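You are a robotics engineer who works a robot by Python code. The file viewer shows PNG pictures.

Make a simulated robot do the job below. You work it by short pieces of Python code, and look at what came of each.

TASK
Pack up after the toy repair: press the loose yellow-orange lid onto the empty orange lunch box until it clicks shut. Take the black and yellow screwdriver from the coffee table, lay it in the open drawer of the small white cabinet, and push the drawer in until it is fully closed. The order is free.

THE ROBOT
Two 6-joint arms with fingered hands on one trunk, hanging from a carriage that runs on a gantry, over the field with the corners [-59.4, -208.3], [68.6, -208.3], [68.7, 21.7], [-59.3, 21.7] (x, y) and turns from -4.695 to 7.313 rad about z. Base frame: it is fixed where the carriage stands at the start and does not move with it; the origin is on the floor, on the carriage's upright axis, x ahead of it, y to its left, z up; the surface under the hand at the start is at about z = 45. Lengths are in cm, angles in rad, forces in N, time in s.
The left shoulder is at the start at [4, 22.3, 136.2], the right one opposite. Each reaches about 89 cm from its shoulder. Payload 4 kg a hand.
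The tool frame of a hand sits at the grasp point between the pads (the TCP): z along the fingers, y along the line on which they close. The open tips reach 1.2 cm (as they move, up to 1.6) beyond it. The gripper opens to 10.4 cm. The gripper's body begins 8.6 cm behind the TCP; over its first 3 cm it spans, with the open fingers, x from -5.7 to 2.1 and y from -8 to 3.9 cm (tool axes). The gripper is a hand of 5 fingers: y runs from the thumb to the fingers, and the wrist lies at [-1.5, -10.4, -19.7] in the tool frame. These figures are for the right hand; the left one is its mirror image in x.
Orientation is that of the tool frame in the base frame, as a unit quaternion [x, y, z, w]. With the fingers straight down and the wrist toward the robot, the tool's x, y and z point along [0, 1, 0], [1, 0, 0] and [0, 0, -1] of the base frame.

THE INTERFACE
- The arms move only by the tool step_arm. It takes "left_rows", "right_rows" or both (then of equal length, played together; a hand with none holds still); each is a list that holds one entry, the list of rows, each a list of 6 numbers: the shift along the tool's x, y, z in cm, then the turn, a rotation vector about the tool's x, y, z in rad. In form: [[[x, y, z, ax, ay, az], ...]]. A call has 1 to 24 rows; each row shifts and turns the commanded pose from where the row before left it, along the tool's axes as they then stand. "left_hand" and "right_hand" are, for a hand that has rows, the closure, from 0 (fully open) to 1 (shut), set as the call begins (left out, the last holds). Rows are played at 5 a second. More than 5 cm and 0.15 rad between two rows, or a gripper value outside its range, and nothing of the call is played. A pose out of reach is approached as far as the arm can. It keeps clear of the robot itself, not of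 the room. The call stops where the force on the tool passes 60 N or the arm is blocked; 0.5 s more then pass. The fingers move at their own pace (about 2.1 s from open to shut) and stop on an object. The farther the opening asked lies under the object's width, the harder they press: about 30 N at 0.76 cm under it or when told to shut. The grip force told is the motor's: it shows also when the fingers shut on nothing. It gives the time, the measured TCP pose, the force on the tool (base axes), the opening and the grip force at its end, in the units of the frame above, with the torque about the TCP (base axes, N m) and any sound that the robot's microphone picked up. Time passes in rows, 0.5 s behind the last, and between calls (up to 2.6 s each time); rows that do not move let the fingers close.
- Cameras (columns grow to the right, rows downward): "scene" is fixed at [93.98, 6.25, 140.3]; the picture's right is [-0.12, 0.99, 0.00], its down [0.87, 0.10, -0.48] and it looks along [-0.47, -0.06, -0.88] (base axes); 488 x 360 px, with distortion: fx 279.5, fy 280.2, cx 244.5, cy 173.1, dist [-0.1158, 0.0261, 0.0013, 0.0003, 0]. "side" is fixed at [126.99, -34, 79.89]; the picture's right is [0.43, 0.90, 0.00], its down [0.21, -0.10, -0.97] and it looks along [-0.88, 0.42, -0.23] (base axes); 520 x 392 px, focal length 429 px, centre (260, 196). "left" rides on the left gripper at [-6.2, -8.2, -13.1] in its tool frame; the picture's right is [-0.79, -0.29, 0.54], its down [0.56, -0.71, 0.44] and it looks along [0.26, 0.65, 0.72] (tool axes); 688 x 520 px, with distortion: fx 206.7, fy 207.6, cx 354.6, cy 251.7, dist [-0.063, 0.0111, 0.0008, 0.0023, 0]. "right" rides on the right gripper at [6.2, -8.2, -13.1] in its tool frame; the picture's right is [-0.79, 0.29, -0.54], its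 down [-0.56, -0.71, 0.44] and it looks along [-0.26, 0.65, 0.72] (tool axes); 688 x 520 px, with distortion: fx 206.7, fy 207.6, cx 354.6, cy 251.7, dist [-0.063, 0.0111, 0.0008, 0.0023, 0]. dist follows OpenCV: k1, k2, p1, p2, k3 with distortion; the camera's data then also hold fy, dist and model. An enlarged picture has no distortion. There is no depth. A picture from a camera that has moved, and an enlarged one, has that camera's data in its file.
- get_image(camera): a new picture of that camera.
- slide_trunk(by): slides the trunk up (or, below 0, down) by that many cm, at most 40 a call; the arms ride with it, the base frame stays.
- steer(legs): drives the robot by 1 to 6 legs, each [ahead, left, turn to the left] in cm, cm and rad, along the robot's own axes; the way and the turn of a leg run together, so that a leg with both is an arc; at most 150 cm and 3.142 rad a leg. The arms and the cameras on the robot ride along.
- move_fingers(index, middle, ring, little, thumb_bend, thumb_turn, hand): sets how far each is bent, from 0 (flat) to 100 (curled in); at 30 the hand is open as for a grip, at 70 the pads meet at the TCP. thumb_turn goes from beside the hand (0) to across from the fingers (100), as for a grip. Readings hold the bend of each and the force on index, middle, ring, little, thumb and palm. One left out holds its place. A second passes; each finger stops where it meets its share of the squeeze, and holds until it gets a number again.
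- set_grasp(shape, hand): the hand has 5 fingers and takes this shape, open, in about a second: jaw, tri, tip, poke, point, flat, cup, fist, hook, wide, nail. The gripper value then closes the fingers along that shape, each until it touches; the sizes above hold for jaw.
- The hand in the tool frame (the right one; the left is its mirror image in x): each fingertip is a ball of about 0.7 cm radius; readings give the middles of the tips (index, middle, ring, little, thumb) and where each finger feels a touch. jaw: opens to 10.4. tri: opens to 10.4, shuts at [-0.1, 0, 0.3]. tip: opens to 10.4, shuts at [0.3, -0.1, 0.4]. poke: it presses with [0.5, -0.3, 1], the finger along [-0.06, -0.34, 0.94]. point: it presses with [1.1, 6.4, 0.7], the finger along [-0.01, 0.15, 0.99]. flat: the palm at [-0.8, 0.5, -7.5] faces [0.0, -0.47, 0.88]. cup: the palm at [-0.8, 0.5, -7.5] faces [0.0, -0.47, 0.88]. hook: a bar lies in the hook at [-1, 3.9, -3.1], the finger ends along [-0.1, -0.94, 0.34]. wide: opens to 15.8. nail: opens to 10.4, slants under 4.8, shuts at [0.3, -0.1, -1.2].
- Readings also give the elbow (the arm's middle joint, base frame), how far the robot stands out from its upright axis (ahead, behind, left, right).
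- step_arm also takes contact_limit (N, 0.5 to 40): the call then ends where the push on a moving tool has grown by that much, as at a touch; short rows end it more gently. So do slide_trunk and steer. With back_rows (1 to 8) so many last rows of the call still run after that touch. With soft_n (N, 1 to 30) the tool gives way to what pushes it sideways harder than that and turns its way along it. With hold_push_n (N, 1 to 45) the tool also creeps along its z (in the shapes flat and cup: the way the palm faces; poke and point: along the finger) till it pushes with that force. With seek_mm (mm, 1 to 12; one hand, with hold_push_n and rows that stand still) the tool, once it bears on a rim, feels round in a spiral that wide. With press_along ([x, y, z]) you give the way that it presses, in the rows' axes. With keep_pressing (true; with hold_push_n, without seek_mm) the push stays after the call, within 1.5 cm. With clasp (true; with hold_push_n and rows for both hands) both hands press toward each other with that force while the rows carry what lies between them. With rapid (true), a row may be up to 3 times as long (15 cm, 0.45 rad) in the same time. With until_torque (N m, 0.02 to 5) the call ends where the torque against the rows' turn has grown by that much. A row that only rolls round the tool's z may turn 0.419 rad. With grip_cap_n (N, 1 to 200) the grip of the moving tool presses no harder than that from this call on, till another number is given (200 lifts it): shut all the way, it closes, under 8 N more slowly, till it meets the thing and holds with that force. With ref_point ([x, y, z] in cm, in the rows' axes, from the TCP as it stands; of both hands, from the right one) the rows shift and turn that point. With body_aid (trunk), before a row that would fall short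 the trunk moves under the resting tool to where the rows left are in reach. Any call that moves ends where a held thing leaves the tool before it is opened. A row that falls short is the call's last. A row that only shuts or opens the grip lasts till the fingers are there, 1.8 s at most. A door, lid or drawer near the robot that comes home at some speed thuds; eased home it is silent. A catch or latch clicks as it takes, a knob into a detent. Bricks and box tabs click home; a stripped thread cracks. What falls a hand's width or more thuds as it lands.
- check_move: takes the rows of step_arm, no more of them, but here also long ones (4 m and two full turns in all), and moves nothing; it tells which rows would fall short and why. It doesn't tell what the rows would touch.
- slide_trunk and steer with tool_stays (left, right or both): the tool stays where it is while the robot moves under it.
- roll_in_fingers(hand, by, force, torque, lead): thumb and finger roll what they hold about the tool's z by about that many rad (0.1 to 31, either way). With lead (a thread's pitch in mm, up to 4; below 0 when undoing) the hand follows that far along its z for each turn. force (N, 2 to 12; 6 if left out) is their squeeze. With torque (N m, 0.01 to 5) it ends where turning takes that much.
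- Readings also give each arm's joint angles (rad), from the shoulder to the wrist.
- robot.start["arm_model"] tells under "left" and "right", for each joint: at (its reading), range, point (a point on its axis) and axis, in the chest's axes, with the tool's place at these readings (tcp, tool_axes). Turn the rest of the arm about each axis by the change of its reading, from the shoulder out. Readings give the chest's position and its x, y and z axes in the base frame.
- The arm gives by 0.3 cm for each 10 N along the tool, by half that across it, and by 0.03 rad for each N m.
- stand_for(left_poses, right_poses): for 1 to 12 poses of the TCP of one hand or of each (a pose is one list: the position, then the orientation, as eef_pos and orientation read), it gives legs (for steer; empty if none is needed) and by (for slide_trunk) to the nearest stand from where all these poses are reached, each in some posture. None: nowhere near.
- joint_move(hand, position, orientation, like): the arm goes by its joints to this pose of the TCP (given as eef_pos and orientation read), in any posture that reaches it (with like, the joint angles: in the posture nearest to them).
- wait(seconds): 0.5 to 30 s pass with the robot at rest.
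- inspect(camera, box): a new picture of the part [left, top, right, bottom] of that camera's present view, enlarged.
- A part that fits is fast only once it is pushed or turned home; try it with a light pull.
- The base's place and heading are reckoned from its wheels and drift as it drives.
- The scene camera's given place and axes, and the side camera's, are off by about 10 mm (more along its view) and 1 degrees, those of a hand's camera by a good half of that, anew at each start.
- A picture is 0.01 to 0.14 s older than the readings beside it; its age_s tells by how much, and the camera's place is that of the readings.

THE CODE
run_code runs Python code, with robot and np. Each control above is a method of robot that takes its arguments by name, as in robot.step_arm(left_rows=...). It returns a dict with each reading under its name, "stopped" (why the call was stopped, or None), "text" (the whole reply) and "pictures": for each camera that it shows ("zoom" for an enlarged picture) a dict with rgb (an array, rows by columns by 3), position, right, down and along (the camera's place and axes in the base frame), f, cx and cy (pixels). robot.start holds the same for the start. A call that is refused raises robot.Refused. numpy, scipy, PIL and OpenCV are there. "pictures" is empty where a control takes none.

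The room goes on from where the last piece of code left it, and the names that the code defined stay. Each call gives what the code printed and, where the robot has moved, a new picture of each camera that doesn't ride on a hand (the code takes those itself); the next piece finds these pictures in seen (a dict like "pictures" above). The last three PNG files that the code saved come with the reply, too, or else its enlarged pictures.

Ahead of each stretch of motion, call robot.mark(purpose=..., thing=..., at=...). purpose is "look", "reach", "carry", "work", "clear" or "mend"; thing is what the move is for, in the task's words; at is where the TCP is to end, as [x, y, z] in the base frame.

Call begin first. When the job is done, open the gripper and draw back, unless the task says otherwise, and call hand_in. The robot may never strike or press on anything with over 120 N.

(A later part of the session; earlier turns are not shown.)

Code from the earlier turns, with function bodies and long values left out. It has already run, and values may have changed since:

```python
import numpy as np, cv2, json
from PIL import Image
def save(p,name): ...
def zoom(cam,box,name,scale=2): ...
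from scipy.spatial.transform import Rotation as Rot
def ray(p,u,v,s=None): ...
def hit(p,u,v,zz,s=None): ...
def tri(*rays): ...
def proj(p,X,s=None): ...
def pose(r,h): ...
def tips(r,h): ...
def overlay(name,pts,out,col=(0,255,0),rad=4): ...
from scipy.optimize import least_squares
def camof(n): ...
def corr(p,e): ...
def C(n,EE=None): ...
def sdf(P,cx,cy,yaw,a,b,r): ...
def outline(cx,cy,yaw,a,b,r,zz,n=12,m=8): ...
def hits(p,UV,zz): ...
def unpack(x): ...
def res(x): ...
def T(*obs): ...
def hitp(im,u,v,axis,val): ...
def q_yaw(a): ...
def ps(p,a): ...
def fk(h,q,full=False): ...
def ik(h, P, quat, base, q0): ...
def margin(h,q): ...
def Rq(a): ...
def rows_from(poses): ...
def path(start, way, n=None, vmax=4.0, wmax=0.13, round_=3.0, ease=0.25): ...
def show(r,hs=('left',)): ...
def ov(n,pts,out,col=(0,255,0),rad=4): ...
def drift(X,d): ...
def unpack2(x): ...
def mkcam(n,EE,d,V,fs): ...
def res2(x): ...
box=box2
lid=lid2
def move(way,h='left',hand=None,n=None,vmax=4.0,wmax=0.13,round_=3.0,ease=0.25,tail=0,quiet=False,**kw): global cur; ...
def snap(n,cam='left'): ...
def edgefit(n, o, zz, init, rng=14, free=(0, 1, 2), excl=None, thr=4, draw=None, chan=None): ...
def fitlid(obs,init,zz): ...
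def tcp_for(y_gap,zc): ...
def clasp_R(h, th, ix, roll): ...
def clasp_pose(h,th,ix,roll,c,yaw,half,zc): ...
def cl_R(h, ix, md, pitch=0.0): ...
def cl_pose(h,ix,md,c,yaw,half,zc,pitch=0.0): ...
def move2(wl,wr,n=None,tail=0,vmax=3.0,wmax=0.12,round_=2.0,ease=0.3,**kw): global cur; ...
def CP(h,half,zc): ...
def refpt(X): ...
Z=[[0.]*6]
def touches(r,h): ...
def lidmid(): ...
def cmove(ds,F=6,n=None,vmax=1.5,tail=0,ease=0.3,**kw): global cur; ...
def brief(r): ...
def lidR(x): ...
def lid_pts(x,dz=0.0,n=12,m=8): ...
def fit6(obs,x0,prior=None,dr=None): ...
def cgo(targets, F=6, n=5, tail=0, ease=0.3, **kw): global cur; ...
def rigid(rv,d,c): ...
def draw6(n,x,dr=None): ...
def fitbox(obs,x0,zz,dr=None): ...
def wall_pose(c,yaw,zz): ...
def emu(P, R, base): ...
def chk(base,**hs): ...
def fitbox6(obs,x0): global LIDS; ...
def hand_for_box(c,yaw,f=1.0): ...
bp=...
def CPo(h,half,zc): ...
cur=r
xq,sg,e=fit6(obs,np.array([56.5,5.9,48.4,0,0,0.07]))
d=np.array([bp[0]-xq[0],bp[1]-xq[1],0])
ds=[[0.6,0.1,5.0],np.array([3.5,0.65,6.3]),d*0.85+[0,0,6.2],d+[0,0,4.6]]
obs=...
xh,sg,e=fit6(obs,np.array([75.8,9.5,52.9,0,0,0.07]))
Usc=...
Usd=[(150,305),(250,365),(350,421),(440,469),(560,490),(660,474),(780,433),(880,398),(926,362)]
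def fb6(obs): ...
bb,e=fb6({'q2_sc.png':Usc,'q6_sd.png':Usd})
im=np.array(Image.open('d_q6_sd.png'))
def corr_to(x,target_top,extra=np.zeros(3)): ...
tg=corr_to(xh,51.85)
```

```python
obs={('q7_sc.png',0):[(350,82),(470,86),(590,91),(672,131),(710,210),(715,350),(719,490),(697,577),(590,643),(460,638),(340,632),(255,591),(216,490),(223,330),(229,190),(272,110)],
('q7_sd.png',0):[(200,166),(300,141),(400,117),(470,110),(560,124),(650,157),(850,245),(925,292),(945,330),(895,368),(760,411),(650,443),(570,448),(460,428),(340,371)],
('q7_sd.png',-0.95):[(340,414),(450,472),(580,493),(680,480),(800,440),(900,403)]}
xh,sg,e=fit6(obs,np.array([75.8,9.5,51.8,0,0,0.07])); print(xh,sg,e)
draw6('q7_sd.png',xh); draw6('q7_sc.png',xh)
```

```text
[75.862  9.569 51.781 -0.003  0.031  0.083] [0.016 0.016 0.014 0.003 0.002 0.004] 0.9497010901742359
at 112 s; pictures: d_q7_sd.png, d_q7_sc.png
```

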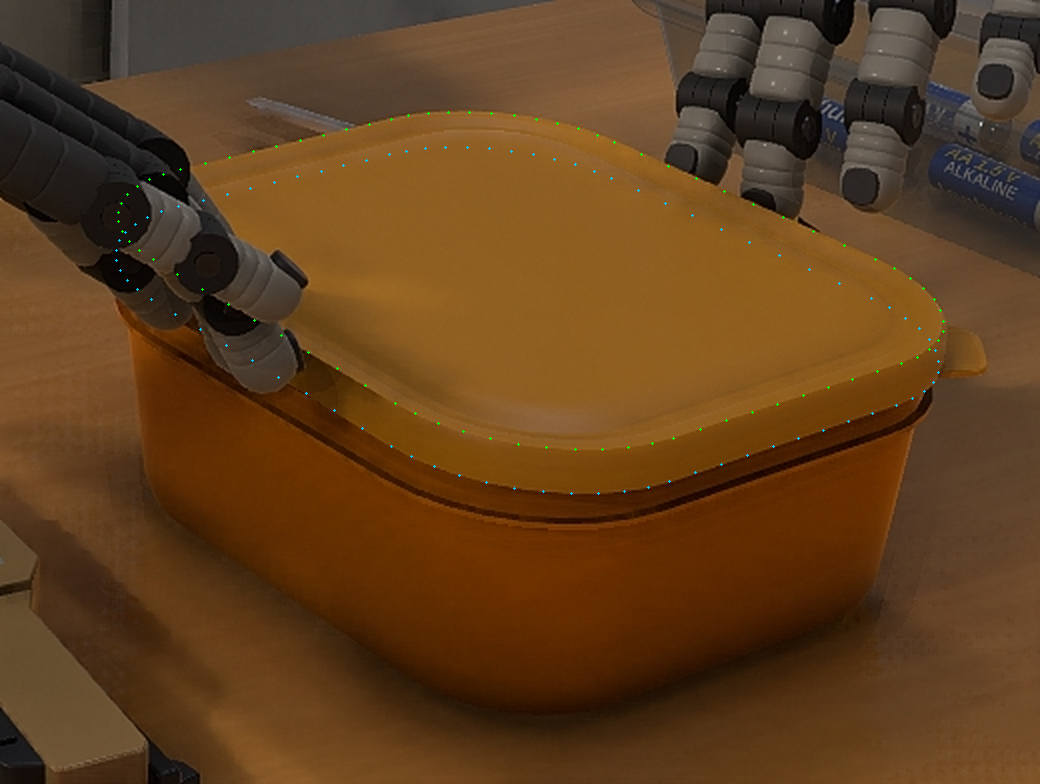

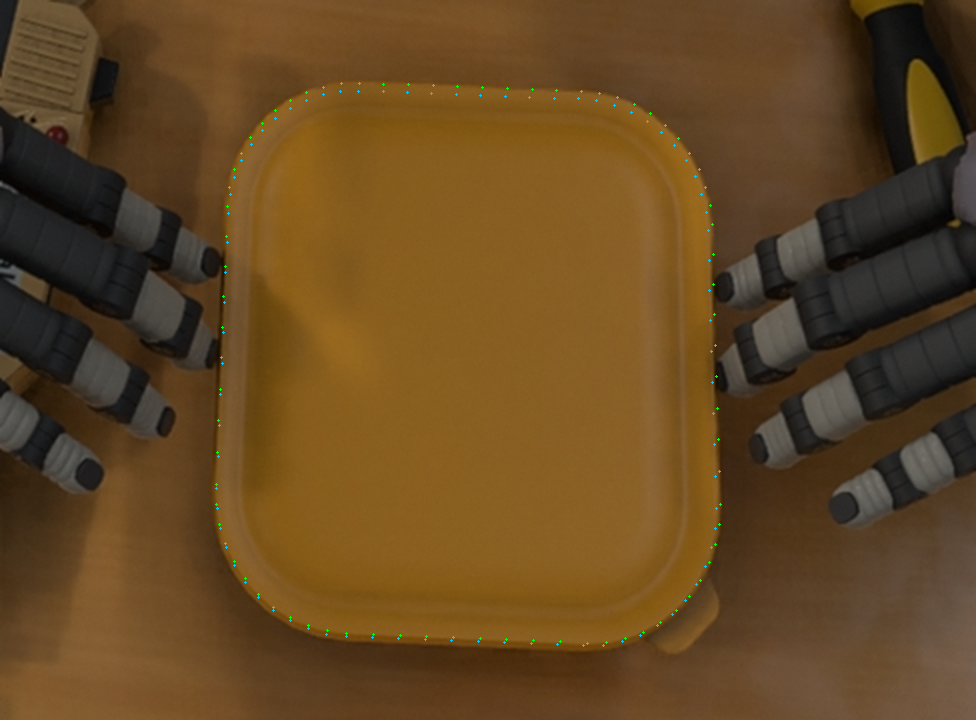

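```python
x_=xh.copy(); x_[4]*=0.7; x_[5]=0.078
tg=corr_to(x_,51.0)
robot.mark(purpose='carry',thing='yellow-orange lid',at=[float(v) for v in tg['left'][0]])
r=cgo({h:[tg[h]] for h in tg},F=5,n=4,tail=2)
zoom('scene',[228,226,304,290],'q8_sc.png')
zoom('side',[300,235,440,345],'q8_sd.png')
```

```text
stopped None t 113.7 base [24.07, 5.44, 0.075] chest z 103.74
  left [72.33, 24.69, 49.43] F [0.3, 5.3, -0.7] [-0.18, 4.92, -0.34] fing [1.5, 3.5, 0.0, 0.0, 0.1, 0.1] touch [[72.86, 16.3, 50.72], [75.49, 16.55, 50.65]] tips [[73.16, 17.18, 50.86], [75.54, 17.2, 50.98]]
  right [74.38, -6.58, 49.13] F [-1.5, -5.4, 0.0] [0.23, -4.47, -0.02] fing [3.9, 1.0, 0.0, 0.1, 0.1, 0.1] touch [[73.93, 1.9, 50.8], [76.5, 2.1, 50.42]] tips [[74.25, 1.05, 51.02], [76.75, 1.34, 50.77]]
q8_sc.png 5.41 times; it has an f, cx and cy of its own 1512.1 124.6 -286.7 (360, 488, 3)
q8_sd.png 3.56 times; it has an f, cx and cy of its own 1528.1 -132.0 -139.0 (392, 520, 3)
at 114 s; pictures: scene, side, q8_sc.png, q8_sd.png
```

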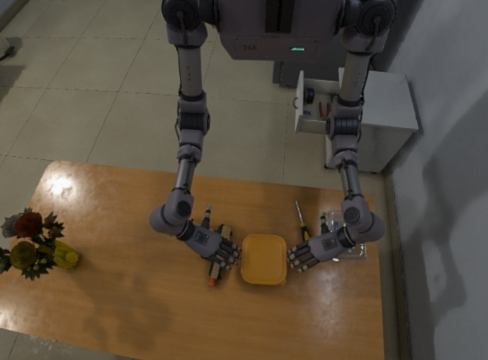

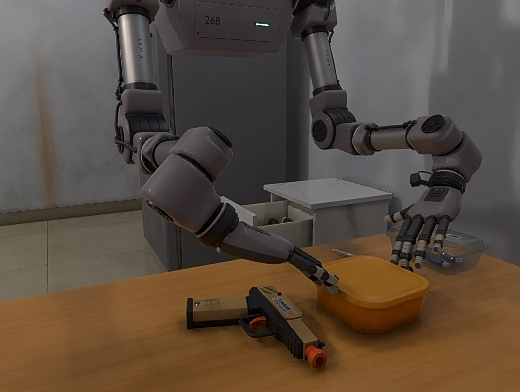

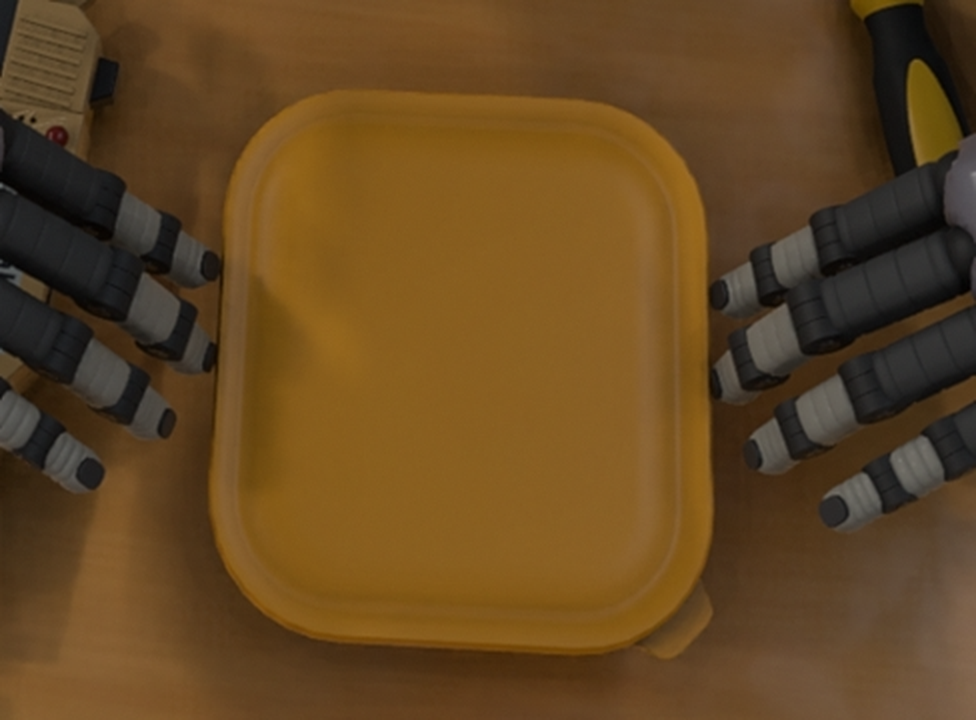

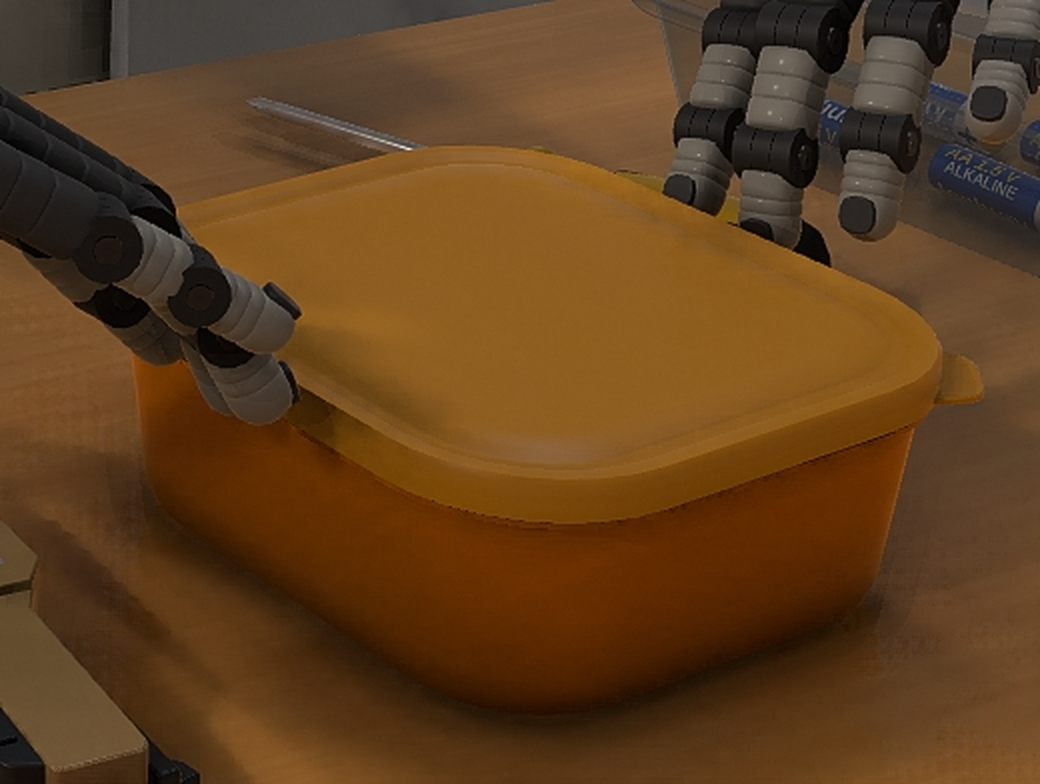

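```python
obs={('q8_sc.png',0):[(350,90),(470,95),(590,100),(670,140),(706,220),(709,350),(712,490),(690,580),(585,648),(460,643),(335,635),(250,594),(210,490),(219,330),(227,195),(270,117)],
('q8_sd.png',0):[(200,200),(300,174),(400,151),(470,145),(560,159),(650,189),(850,275),(920,319),(941,355),(890,394),(760,438),(650,471),(560,477),(460,460),(340,404)],
('q8_sd.png',-0.95):[(340,449),(450,504),(570,523),(680,507),(800,465),(900,429)]}
xs,sg,e=fit6(obs,np.array([75.8,9.5,51.0,0,0,0.07])); print(xs,sg,e)
ds=[np.array([-12,-1.6,-0.1]),np.array([-18,-3.2,-0.1]),np.array([-21.2,-5.3,-0.1])]
tg={h:[(pose(cur,h)[0]+k,pose(cur,h)[1]) for k in ds] for h in('left','right')}
txt=robot.check_move(**{h+'_rows':[rows_from([pose(cur,h)]+tg[h])] for h in tg})['text']; print(txt)
GUN=np.array([hitp('gun_sc',u,v,2,47) for u,v in[(645,172),(645,203),(628,118),(634,150),(560,102),(610,310)]]); print(GUN)
for f in np.linspace(0,1,12):
    k=np.array([np.interp(f*3,[0,1,2,3],[0]+[d[i] for d in ds]) for i in range(2)])
    print(np.round(k,1),round(sdf(GUN,bb[0]+k[0],bb[1]+k[1],bb[2],*box[3:6]).min(),1),end=' | ')
```

```text
[75.902  9.47  51.063 -0.003  0.011  0.076] [0.02  0.017 0.015 0.003 0.002 0.005] 1.161126246468406
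every row is in reach
left fingertips at the last pose, as now bent (base frame): [[51.9, 11.7, 50.9], [54.3, 11.8, 50.9], [56.3, 12.7, 51.9], [58.1, 14.4, 54.6], [38.7, 21.8, 53.9]]
right fingertips at the last pose, as now bent (base frame): [[53.0, -4.0, 50.9], [55.5, -3.7, 50.7], [57.6, -4.6, 51.6], [59.7, -6.0, 54.2], [41.1, -15.6, 54.4]]
[[67.258 -2.162 47.   ]
 [68.494 -1.984 47.   ]
 [65.15  -3.155 47.   ]
 [66.424 -2.725 47.   ]
 [64.817 -5.973 47.   ]
 [72.806 -2.731 47.   ]]
[0. 0.] 5.1 | [-3.3 -0.4] 3.9 | [-6.5 -0.9] 3.7 | [-9.8 -1.3] 3.5 | [-12.5  -1.7] 3.3 | [-14.2  -2.2] 3.1 | [-15.8  -2.6] 3.2 | [-17.5  -3.1] 3.5 | [-18.6  -3.6] 3.6 | [-19.5  -4.2] 3.6 | [-20.3  -4.7] 3.8 | [-21.2  -5.3] 4.1 |
at 114 s; pictures: scene, side
```

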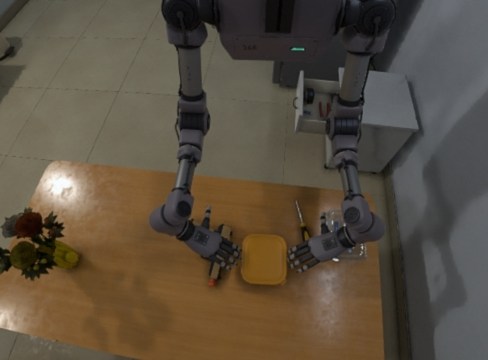

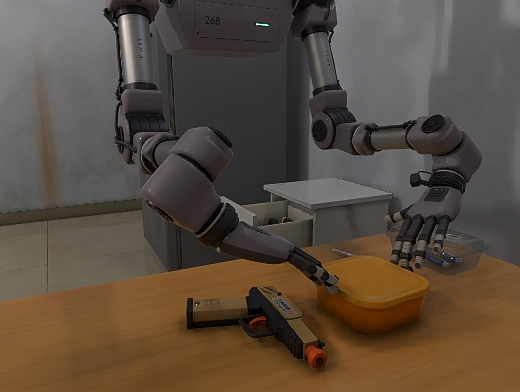

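```python
start_pose={h:pose(cur,h) for h in('left','right')}
robot.mark(purpose='mend',thing='orange lunch box',at=[float(v) for v in tg['left'][-1][0]])
r=cmove([[-3.5,-0.45,-0.1]],F=5.5,n=5)
zoom('side',[285,230,435,345],'q9_sd.png')
```

```text
stopped None t 115.2 base [24.07, 5.44, 0.075] chest z 103.74
  left [68.76, 24.28, 49.37] F [0.3, 5.8, -0.3] None fing [2.4, 3.4, 0.0, 0.0, 0.1, 0.0] touch [[69.35, 15.85, 50.61], [71.84, 16.11, 50.58]] tips [[69.62, 16.8, 50.82], [71.97, 16.79, 50.92]]
  right [70.78, -6.89, 49.03] F [0.4, -6.1, 2.1] None fing [5.0, 0.8, 0.0, 0.0, 0.0, 0.0] touch [[70.36, 1.63, 50.75], [72.88, 1.69, 50.55]] tips [[70.67, 0.74, 50.92], [73.13, 1.05, 50.97]]
q9_sd.png 3.41 times; it has an f, cx and cy of its own 1461.6 -80.9 -115.9 (392, 520, 3)
at 115 s; pictures: scene, side, q9_sd.png
```

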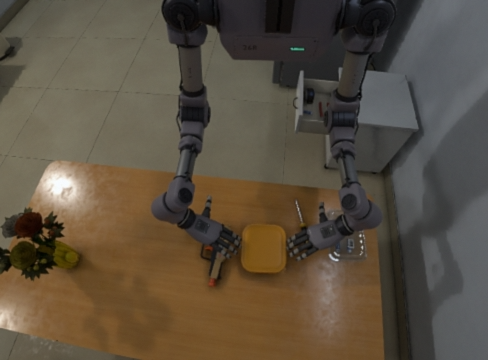

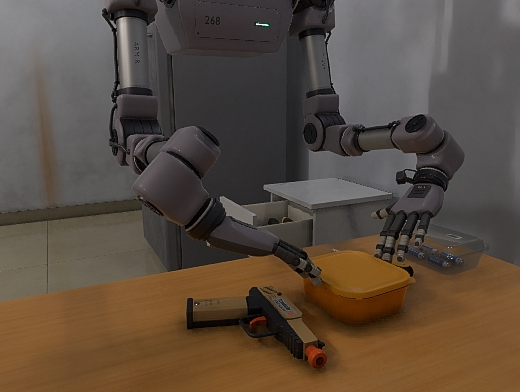

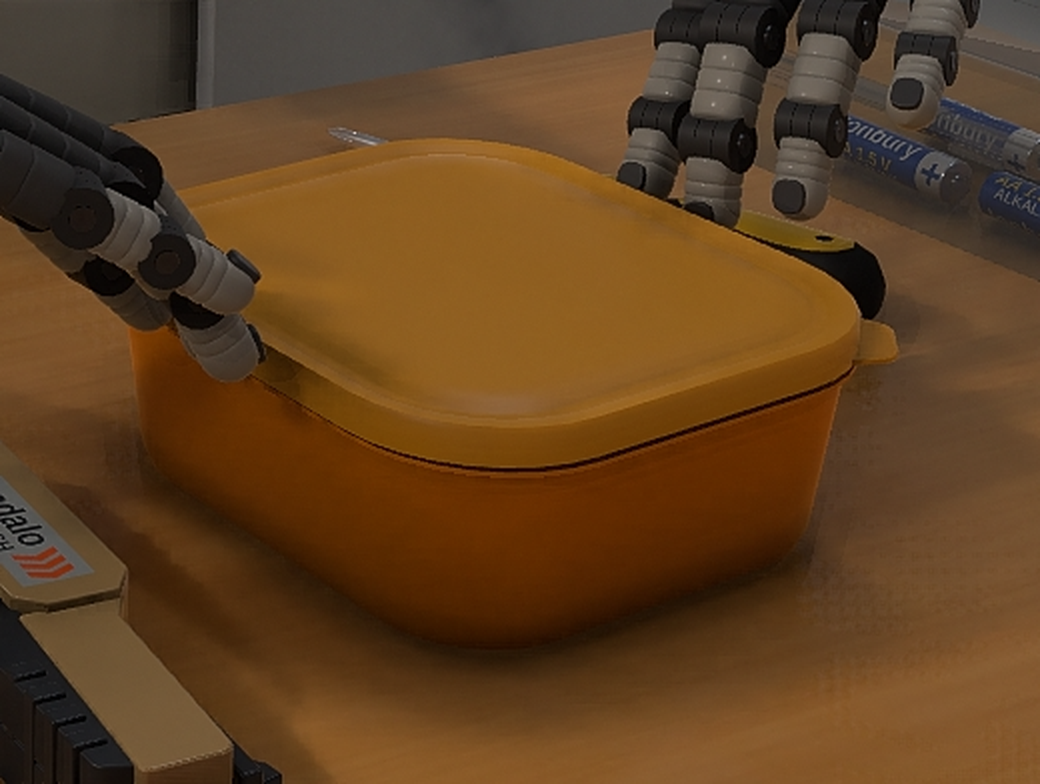

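```python
robot.mark(purpose='mend',thing='orange lunch box',at=[51.1,19.4,49.4])
r=cmove([[-8.5,-1.15,0.03],[-14.3,-2.75,0.03],[-17.5,-4.8,0.03]],F=5.5,n=16)
zoom('side',[215,210,340,305],'qa_sd.png')
zoom('scene',[218,168,294,228],'qa_sc.png')
```

```text
stopped None t 118.9 base [24.07, 5.44, 0.075] chest z 103.74
  left [51.34, 19.45, 49.46] F [0.4, 5.8, 0.0] None fing [2.0, 4.4, 0.0, 0.0, 0.0, 0.1] touch [[51.96, 11.17, 50.77], [54.39, 11.24, 50.63]] tips [[52.23, 12.03, 50.84], [54.58, 12.04, 50.92]]
  right [53.43, -11.65, 49.02] F [0.2, -6.3, -0.1] None fing [4.5, 1.9, 0.0, 0.0, 0.0, 0.0] touch [[53.04, -3.21, 50.68], [55.49, -2.99, 50.34]] tips [[53.32, -4.02, 50.91], [55.78, -3.71, 50.96]]
qa_sd.png 4.13 times; it has an f, cx and cy of its own 1769.3 187.8 -57.8 (392, 520, 3)
qa_sc.png 5.97 times; it has an f, cx and cy of its own 1668.2 174.7 30.3 (360, 488, 3)
at 119 s; pictures: scene, side, qa_sd.png, qa_sc.png
```

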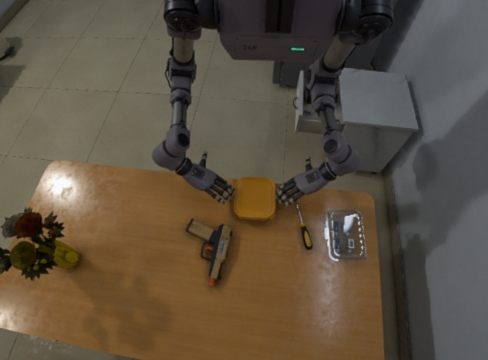

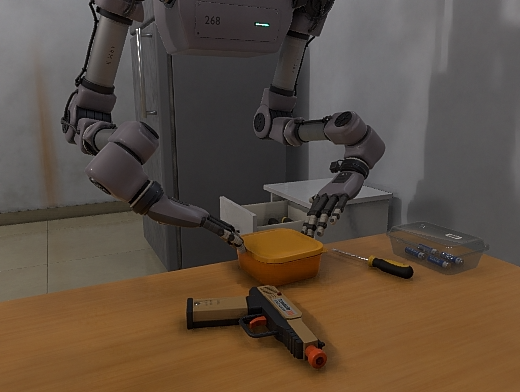

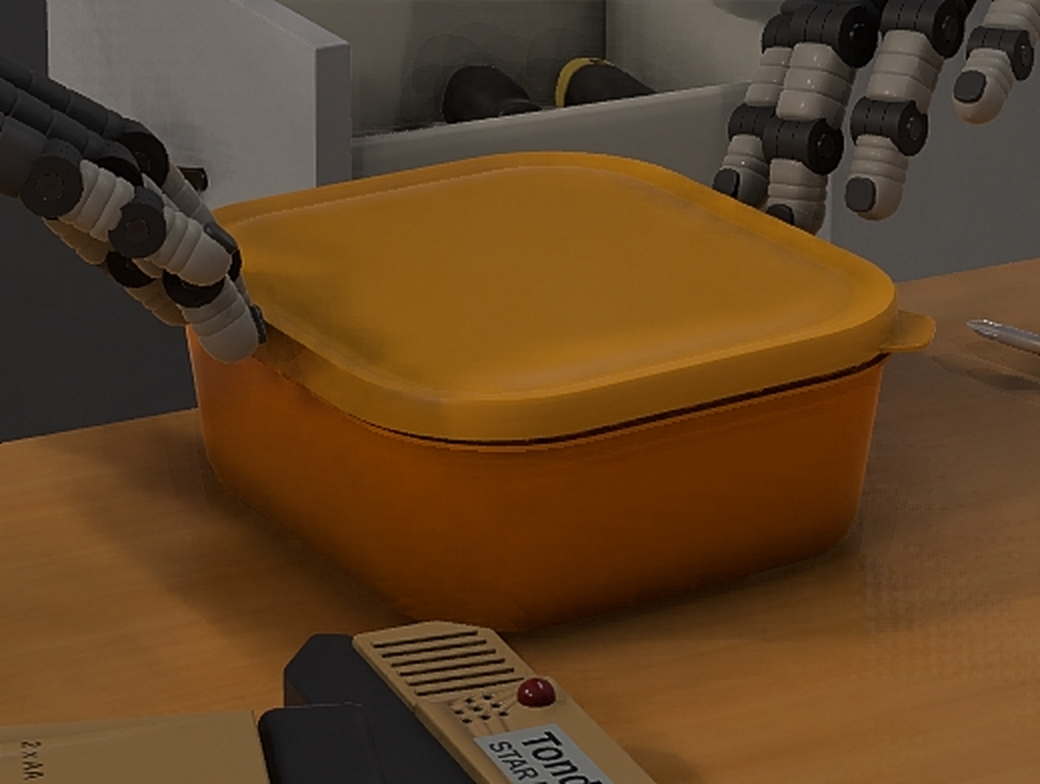

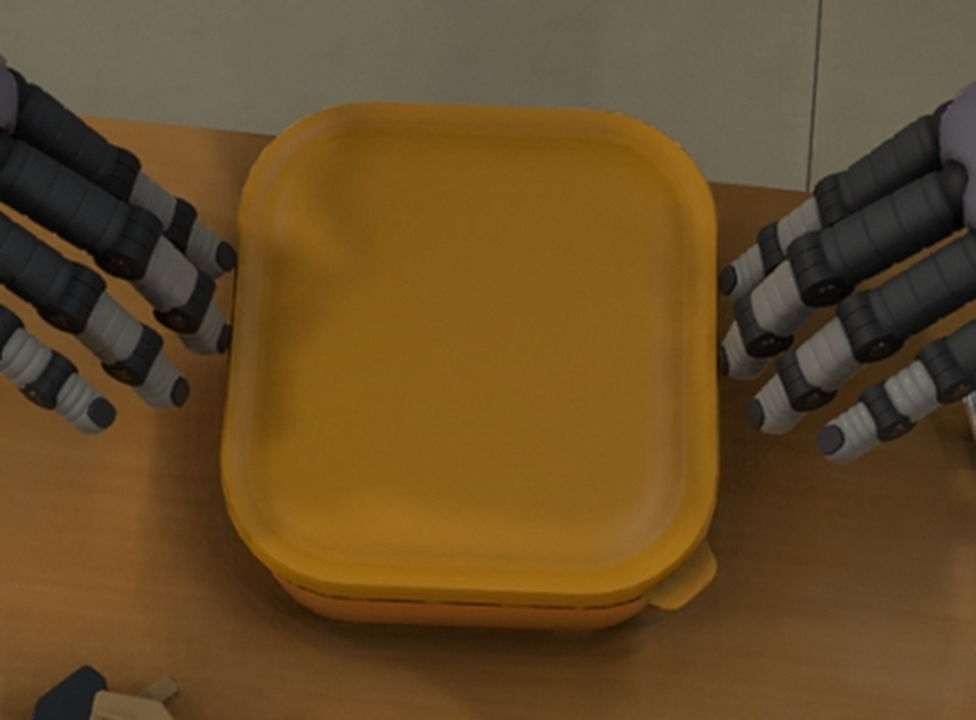

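```python
lp2,e=fitlid({'qa_sc.png':[(370,102),(480,106),(600,110),(675,141),(714,210),(717,340),(718,470),(690,550),(590,594),(470,589),(350,584),(265,551),(222,460),(232,320),(241,200),(285,130)]},np.r_[54.8,4.2,0.07,lid[3:]],51.08); print(lp2,e)
def poke_pose(P,a):
    f=np.array([-0.06,-0.34,0.94]); f/=np.linalg.norm(f); R0=Rq(a); fw=R0.apply(f)
    ax=np.cross(fw,[0,0,-1]); R=Rot.from_rotvec(ax/np.linalg.norm(ax)*np.arccos(-fw[2]))*R0
    return np.array(P)-R.apply([0.5,-0.3,1.0]),R
SDdir=np.array([68.69-52.11,24.285-19.26]); SDyaw=np.degrees(np.arctan2(SDdir[1],SDdir[0])); print(SDyaw)
Rsd=Rot.from_euler('z',np.radians(SDyaw))*Rot.from_euler('x',0.12)*Rq(-90)
Psd=np.array([65.0,23.17,46.45])
pl_,Rl_=pose(cur,'left'); pr_,Rr_=pose(cur,'right')
Pk,Rk=poke_pose([*lp2[:2],55.5],92)
wl=[(pl_+[0,1.4,0.3],Rl_),(pl_+[2,2.5,4],Rl_),(Psd+[0,0,9],Rsd)]
wr=[(pr_+[0,-1.4,0.3],Rr_),(pr_+[0,-1.5,4],Rr_),(np.array([Pk[0],-4.0,55.5]),Rk)]
print(robot.check_move(left_rows=[rows_from([(pl_,Rl_)]+wl+[wl[-1]]*2)],right_rows=[rows_from([(pr_,Rr_)]+wr+[(Pk,Rk),poke_pose([*lp2[:2],49.5],92)])])['text'])
print(ik('right',Pk,Rk.as_quat(),(24.07,5.44,0.075,103.74),np.array(cur['right_joint angles'])))
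print(ik('left',Psd+[0,0,9],Rsd.as_quat(),(24.07,5.44,0.075,103.74),np.array(cur['left_joint angles'])))
```

```text
[54.933  4.314  0.077] 0.01061094193810841
16.8607965221148
right hand would fall short: row 4, 5 (row 4: the arm would meet the robot's body; short by 0.9 cm and 0.0 rad; another posture of the arm reaches the last pose; with body_aid the robot looks for a place from which the rows are in reach)
left fingertips at the last pose, as now bent (base frame): [[65.8, 15.4, 55.0], [68.2, 15.5, 54.6], [70.4, 16.2, 55.3], [72.8, 17.3, 57.9], [53.9, 24.4, 62.7]]
right fingertips at the last pose, as now bent (base frame): [[54.0, 11.2, 53.9], [56.2, 12.1, 53.7], [58.6, 11.7, 53.9], [61.4, 10.4, 55.9], [45.6, -3.4, 56.4]]
(array([-0.16 , -0.242,  0.   ,  2.042,  0.787, -1.833, -1.31 ]), np.float64(2.116961273152638e-11), array([[ 29.2  ,  -9.447, 103.74 ],
       [ 29.73 , -16.498, 103.74 ],
       [ 27.95 , -14.147,  93.852],
       [ 26.789,  -8.44 ,  70.275],
       [ 37.121,  -8.097,  70.375],
       [ 58.637, -12.117,  71.388],
       [ 58.25 ,  -7.525,  68.39 ]]))
(array([ 0.123, -0.171,  0.   ,  1.834,  0.352, -1.817, -1.23 ]), np.float64(3.525150982683051e-10), array([[ 26.917,  20.937, 103.74 ],
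       [ 26.388,  27.977, 103.74 ],
       [ 27.765,  26.317,  93.641],
       [ 33.987,  22.669,  70.461],
       [ 44.254,  23.376,  71.39 ],
       [ 64.115,  31.254,  76.282],
       [ 64.916,  28.619,  71.524]]))
at 119 s; pictures: scene, side
```

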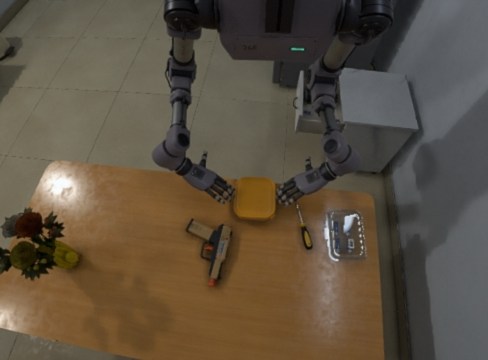

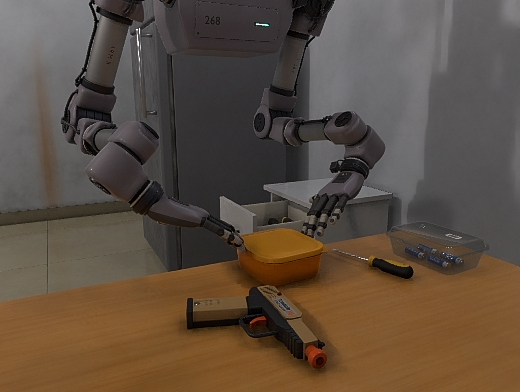

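```python
def poke_pose2(P,a=92,extra=0.12):
    _,R=poke_pose(P,a); R=Rot.from_euler('x',extra)*R
    return np.array(P)-R.apply([0.5,-0.3,1.0]),R
Pk,Rk=poke_pose2([*lp2[:2],53.0])
wr=[(pr_+[0,-1.4,0.3],Rr_),(pr_+[0,-1.0,3],Rr_),(np.array([Pk[0],-9.0,53.5]),Rk)]
txt=robot.check_move(left_rows=[rows_from([(pl_,Rl_)]+wl+[wl[-1]]*2)],right_rows=[rows_from([(pr_,Rr_)]+wr+[(Pk,Rk),poke_pose2([*lp2[:2],49.5])])])['text']; print(txt)
print(wr[-1][0]+Rk.apply(np.array(cur['right_fingertips'])))
if 'every row' in txt:
    robot.mark(purpose='clear',thing='yellow-orange lid',at=[float(v) for v in wr[-1][0]])
    r=move2(wl,wr,n=10,vmax=2.0,round_=1.0,ease=0.3)
    robot.mark(purpose='reach',thing='yellow-orange lid',at=[float(v) for v in Pk])
    r=robot.set_grasp(shape='poke',hand='right'); cur=r; show(r,('right',))
    zoom('side',[215,190,340,300],'qb_sd.png')
```

```text
every row is in reach
left fingertips at the last pose, as now bent (base frame): [[65.8, 15.4, 55.0], [68.2, 15.5, 54.6], [70.4, 16.2, 55.3], [72.8, 17.3, 57.9], [53.9, 24.4, 62.7]]
right fingertips at the last pose, as now bent (base frame): [[54.0, 10.7, 54.7], [56.2, 11.6, 54.6], [58.6, 11.1, 54.8], [61.4, 9.6, 56.6], [45.6, -4.1, 55.4]]
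[[ 54.031  -2.517  57.7  ]
 [ 56.336  -1.608  57.611]
 [ 58.643  -2.102  57.705]
 [ 61.43   -3.669  59.51 ]
 [ 45.729 -17.283  58.454]]
10 rows
stopped: None | t 121.4 | base [24.07, 5.44, 0.075] chest [24.16, 5.77, 103.74]
left {'eef_pos': [64.85, 22.88, 55.49], 'orientation': [0.988, 0.145, -0.01, -0.056], 'wrist_force': [0.2, -0.3, 0.1], 'torque': [-0.01, -0.01, -0.02], 'grip_width': 15.56, 'grasp_force': 0.0, 'shape': 'fingers', 'bend': [14.0, 15.0, 15.0, 3.0, 0.0, 14.0], 'finger forces': [0.0, 0.0, 0.1, 0.1, 0.1, 0.0], 'fingertips': [[-1.33, 8.05, -0.96], [0.98, 8.49, -0.37], [3.3, 8.04, -0.87], [5.97, 7.2, -3.2], [-10.25, -5.29, -6.76]], 'joint angles': [0.119, -0.178, 0.0, 1.834, 0.353, -1.819, -1.232], 'elbow': [34.27, 22.64, 70.52]}
right {'eef_pos': [55.46, -9.14, 53.49], 'orientation': [-0.021, 0.972, 0.231, -0.031], 'wrist_force': [-0.4, -0.6, 0.0], 'torque': [0.01, 0.03, 0.01], 'grip_width': 15.62, 'grasp_force': 0.1, 'shape': 'fingers', 'bend': [15.0, 15.0, 15.0, 1.0, 8.0, 10.0], 'finger forces': [0.1, 0.0, 0.0, 0.1, 0.0, 0.1], 'fingertips': [[1.29, 7.98, -0.77], [-0.95, 8.52, -0.27], [-3.27, 7.98, -0.89], [-5.87, 7.33, -3.4], [10.44, -4.95, -7.42]], 'joint angles': [-0.218, 0.38, 0.0, 1.902, 1.477, -1.503, -1.382], 'elbow': [26.88, -29.47, 71.9]}
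left joints allow a turn about the tool's z of [0.349, 0.0]
right joints allow a turn about the tool's z of [1.745, -0.698]
stopped: None | t 123.0 | base [24.07, 5.44, 0.075] chest [24.17, 5.77, 103.74]
right {'eef_pos': [55.46, -9.12, 53.49], 'orientation': [-0.02, 0.972, 0.231, -0.031], 'wrist_force': [-0.2, 0.1, -1.2], 'torque': [0.0, 0.03, 0.0], 'grip_width': 0.0, 'grasp_force': 0.1, 'shape': 'poke', 'bend': [70.0, 90.0, 92.0, 92.0, 100.0, 91.0], 'finger forces': [0.0, 0.0, 0.0, 0.1, 0.0, 0.0], 'fingertips': [[0.6, 0.28, 0.45], [-1.06, -0.36, -4.3], [-2.55, -0.72, -5.0], [-4.24, -0.88, -5.6], [1.37, 0.12, -3.62]], 'joint angles': [-0.22, 0.38, 0.0, 1.902, 1.477, -1.503, -1.381], 'elbow': [26.83, -29.6, 71.93]}
qb_sd.png 3.56 times; it has an f, cx and cy of its own 1528.1 197.6 21.4 (392, 520, 3)
at 123 s; pictures: scene, side, qb_sd.png
```

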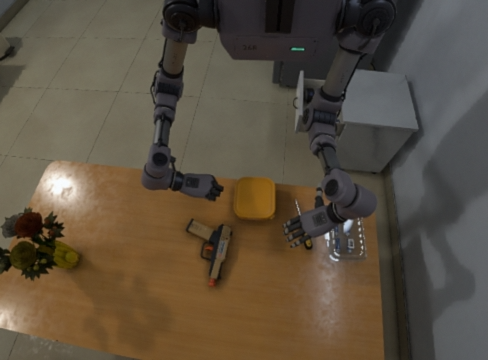

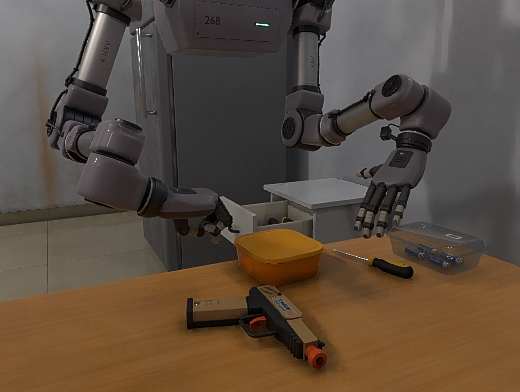

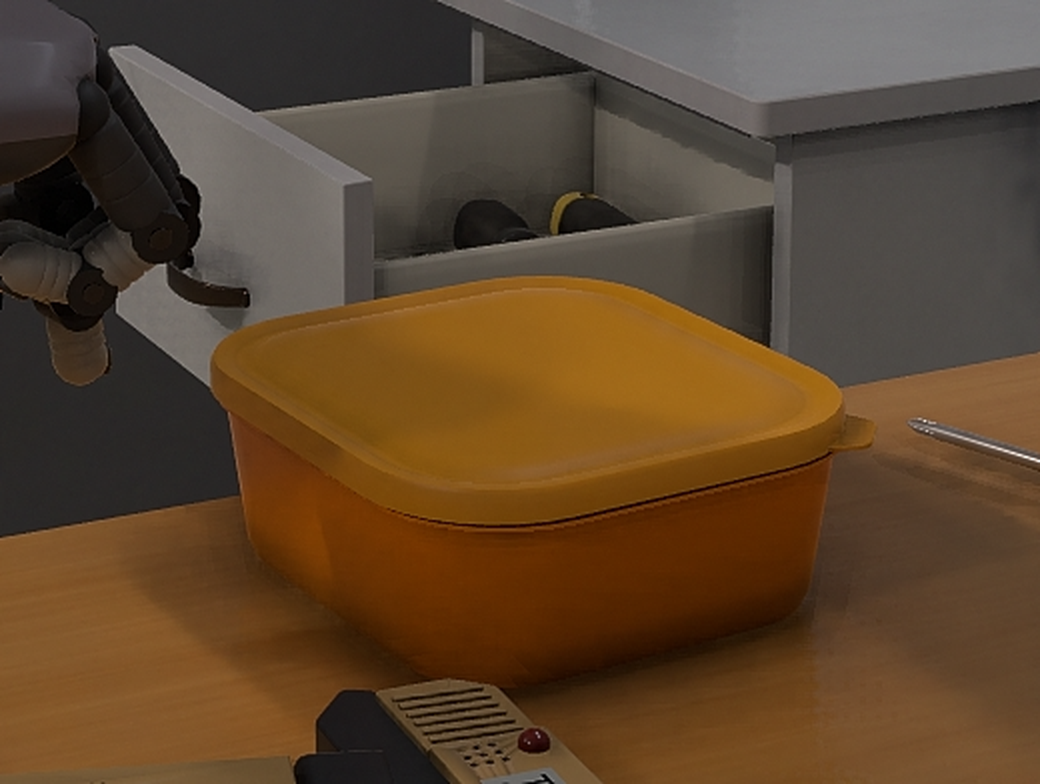

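```python
Pk,Rk=poke_pose2([*lp2[:2],51.7])
robot.mark(purpose='reach',thing='yellow-orange lid',at=[float(v) for v in Pk])
r=move([(Pk+[0,-3,1.8],Rk),(Pk,Rk)],h='right',vmax=2.5,round_=1.5,ease=0.3)
robot.mark(purpose='work',thing='yellow-orange lid',at=[float(v) for v in Pk+[0,0,-0.8]])
dn=[float(v) for v in pose(cur,'right')[1].inv().apply([0,0,-1])]
r=robot.step_arm(right_rows=[Z*8],hold_push_n=22,press_along=dn); cur=r; show(r,('right',)); print(tips(cur,'right'))
zoom('side',[215,190,340,300],'qc_sd.png')
```

```text
8 rows
stopped: None | t 125.1 | base [24.07, 5.44, 0.075] chest [24.18, 5.77, 103.74]
right {'eef_pos': [55.37, 4.26, 52.76], 'orientation': [-0.019, 0.972, 0.231, -0.034], 'wrist_force': [-0.8, 0.5, -0.7], 'torque': [-0.01, -0.03, -0.03], 'grip_width': 0.0, 'grasp_force': 0.0, 'shape': 'poke', 'bend': [71.0, 93.0, 95.0, 96.0, 100.0, 100.0], 'finger forces': [0.1, 0.0, 0.0, 0.0, 0.0, 0.1], 'fingertips': [[0.44, 0.08, 0.31], [-1.0, -0.4, -4.7], [-2.56, -0.73, -5.53], [-4.13, -0.98, -6.18], [0.6, -0.38, -4.16]], 'joint angles': [-0.171, -0.112, 0.0, 1.892, 1.011, -1.672, -1.391], 'elbow': [26.85, -12.65, 69.44]}
right joints allow a turn about the tool's z of [0.524, -0.524]
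stopped: None | t 127.2 | base [24.07, 5.44, 0.075] chest [24.18, 5.73, 103.74]
right {'eef_pos': [55.5, 4.1, 51.66], 'orientation': [-0.02, 0.971, 0.235, -0.036], 'wrist_force': [-3.9, -2.5, 23.0], 'mean force': [-2.52, -2.49, 16.21], 'torque': [0.19, 0.2, 0.05], 'grip_width': 0.0, 'grasp_force': 0.1, 'shape': 'poke', 'bend': [70.0, 93.0, 95.0, 96.0, 100.0, 100.0], 'finger forces': [22.5, 0.0, 0.0, 0.1, 0.0, 0.0], 'fingertips': [[0.66, 0.13, 0.42], [-1.0, -0.4, -4.7], [-2.56, -0.73, -5.53], [-4.13, -0.98, -6.18], [0.6, -0.38, -4.16]], 'touch': [[0.76, 0.35, 1.15], None, None, None, None], 'joint angles': [-0.161, -0.099, 0.0, 1.843, 1.031, -1.648, -1.421], 'elbow': [27.53, -13.48, 69.26]}
right joints allow a turn about the tool's z of [0.524, -0.524]
heard snap
[[54.806  4.37  51.387]
 [56.878  1.662 55.585]
 [58.506  1.078 56.076]
 [60.128  0.647 56.442]
 [55.24   1.836 55.212]]
qc_sd.png 3.56 times; it has an f, cx and cy of its own 1528.1 197.6 21.4 (392, 520, 3)
at 127 s; pictures: scene, side, qc_sd.png
```

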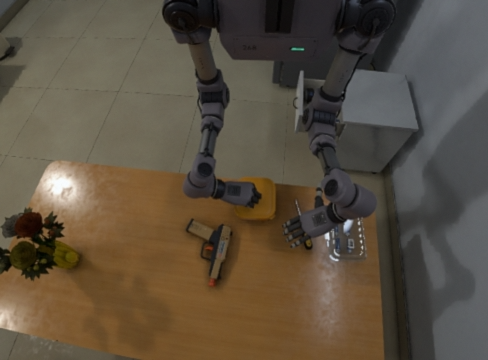

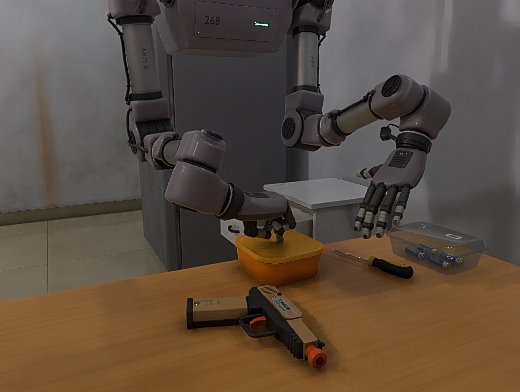

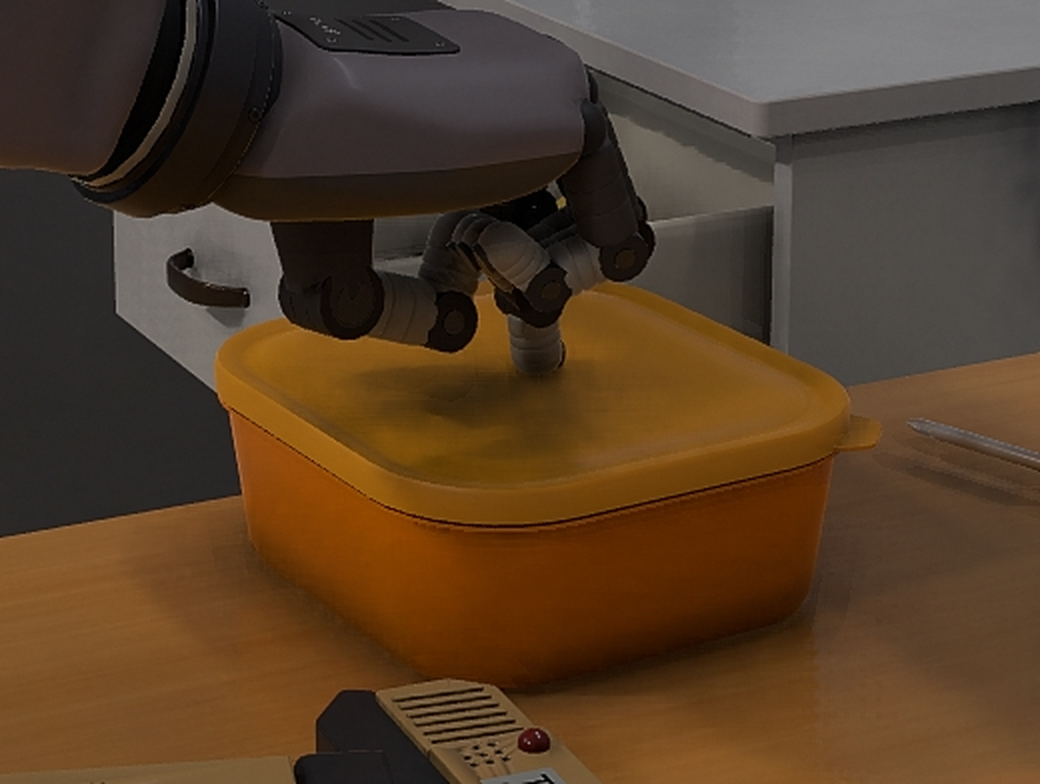

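```python
pr_,Rr_=pose(cur,'right')
robot.mark(purpose='clear',thing='yellow-orange lid',at=[49,-9,58])
r=move([(pr_+[0,-0.5,3],Rr_),(np.array([49,-9,58.]),Rr_)],h='right',vmax=3,round_=2,ease=0.3,quiet=True)
robot.mark(purpose='reach',thing='black and yellow screwdriver',at=[float(v) for v in Psd])
r=robot.set_grasp(shape='tri',hand='left'); cur=r; show(r,('left',))
zoom('side',[225,215,335,295],'qd_sd.png')
snap('s1_L.png')
for tau in (0.15,0.2):
    R_=Rot.from_euler('z',np.radians(SDyaw))*Rot.from_euler('x',tau)*Rq(-90)
    print(tau,robot.check_move(left_rows=[rows_from([pose(cur,'left'),(Psd+[0,0,3],R_),(Psd,R_),(Psd+[0,0,7],R_)])])['text'][:200])
```

```text
stopped: None | t 130.3 | base [24.07, 5.44, 0.075] chest [24.17, 5.79, 103.74]
left {'eef_pos': [64.98, 22.94, 55.33], 'orientation': [0.988, 0.145, -0.009, -0.056], 'wrist_force': [0.3, 0.1, -0.1], 'torque': [0.01, 0.0, -0.01], 'grip_width': 9.85, 'grasp_force': 0.0, 'shape': 'tri', 'bend': [30.0, 29.0, 93.0, 92.0, 34.0, 93.0], 'finger forces': [0.0, 0.0, 0.0, 0.0, 0.0, 0.1], 'fingertips': [[-1.1, 5.9, 0.32], [1.05, 5.99, 0.39], [2.63, -0.75, -5.18], [4.19, -0.85, -5.51], [-0.66, -5.98, 0.08]], 'joint angles': [0.117, -0.178, 0.0, 1.836, 0.354, -1.817, -1.234], 'elbow': [33.93, 22.5, 70.53]}
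qd_sd.png 4.73 times; it has an f, cx and cy of its own 2027.0 165.5 -82.9 (392, 520, 3)
0.15 every row is in reach
left fingertips at the last pose, as now bent (base frame): [[65.5, 17.3, 52.3], [67.6, 17.9, 52.2], [67.4, 23.9, 58.8], [68.9, 24.6, 59.1], [62.6, 28.7, 54.3]]
0.2 left hand would fall short: row 1, 3 (row 1: the arm would meet the robot's body; short by 1.1 cm and 0.017 rad; another posture of the arm reaches the last pose; with body_aid the robot looks for a p
at 130 s; pictures: scene, side, qd_sd.png, s1_L.png
```

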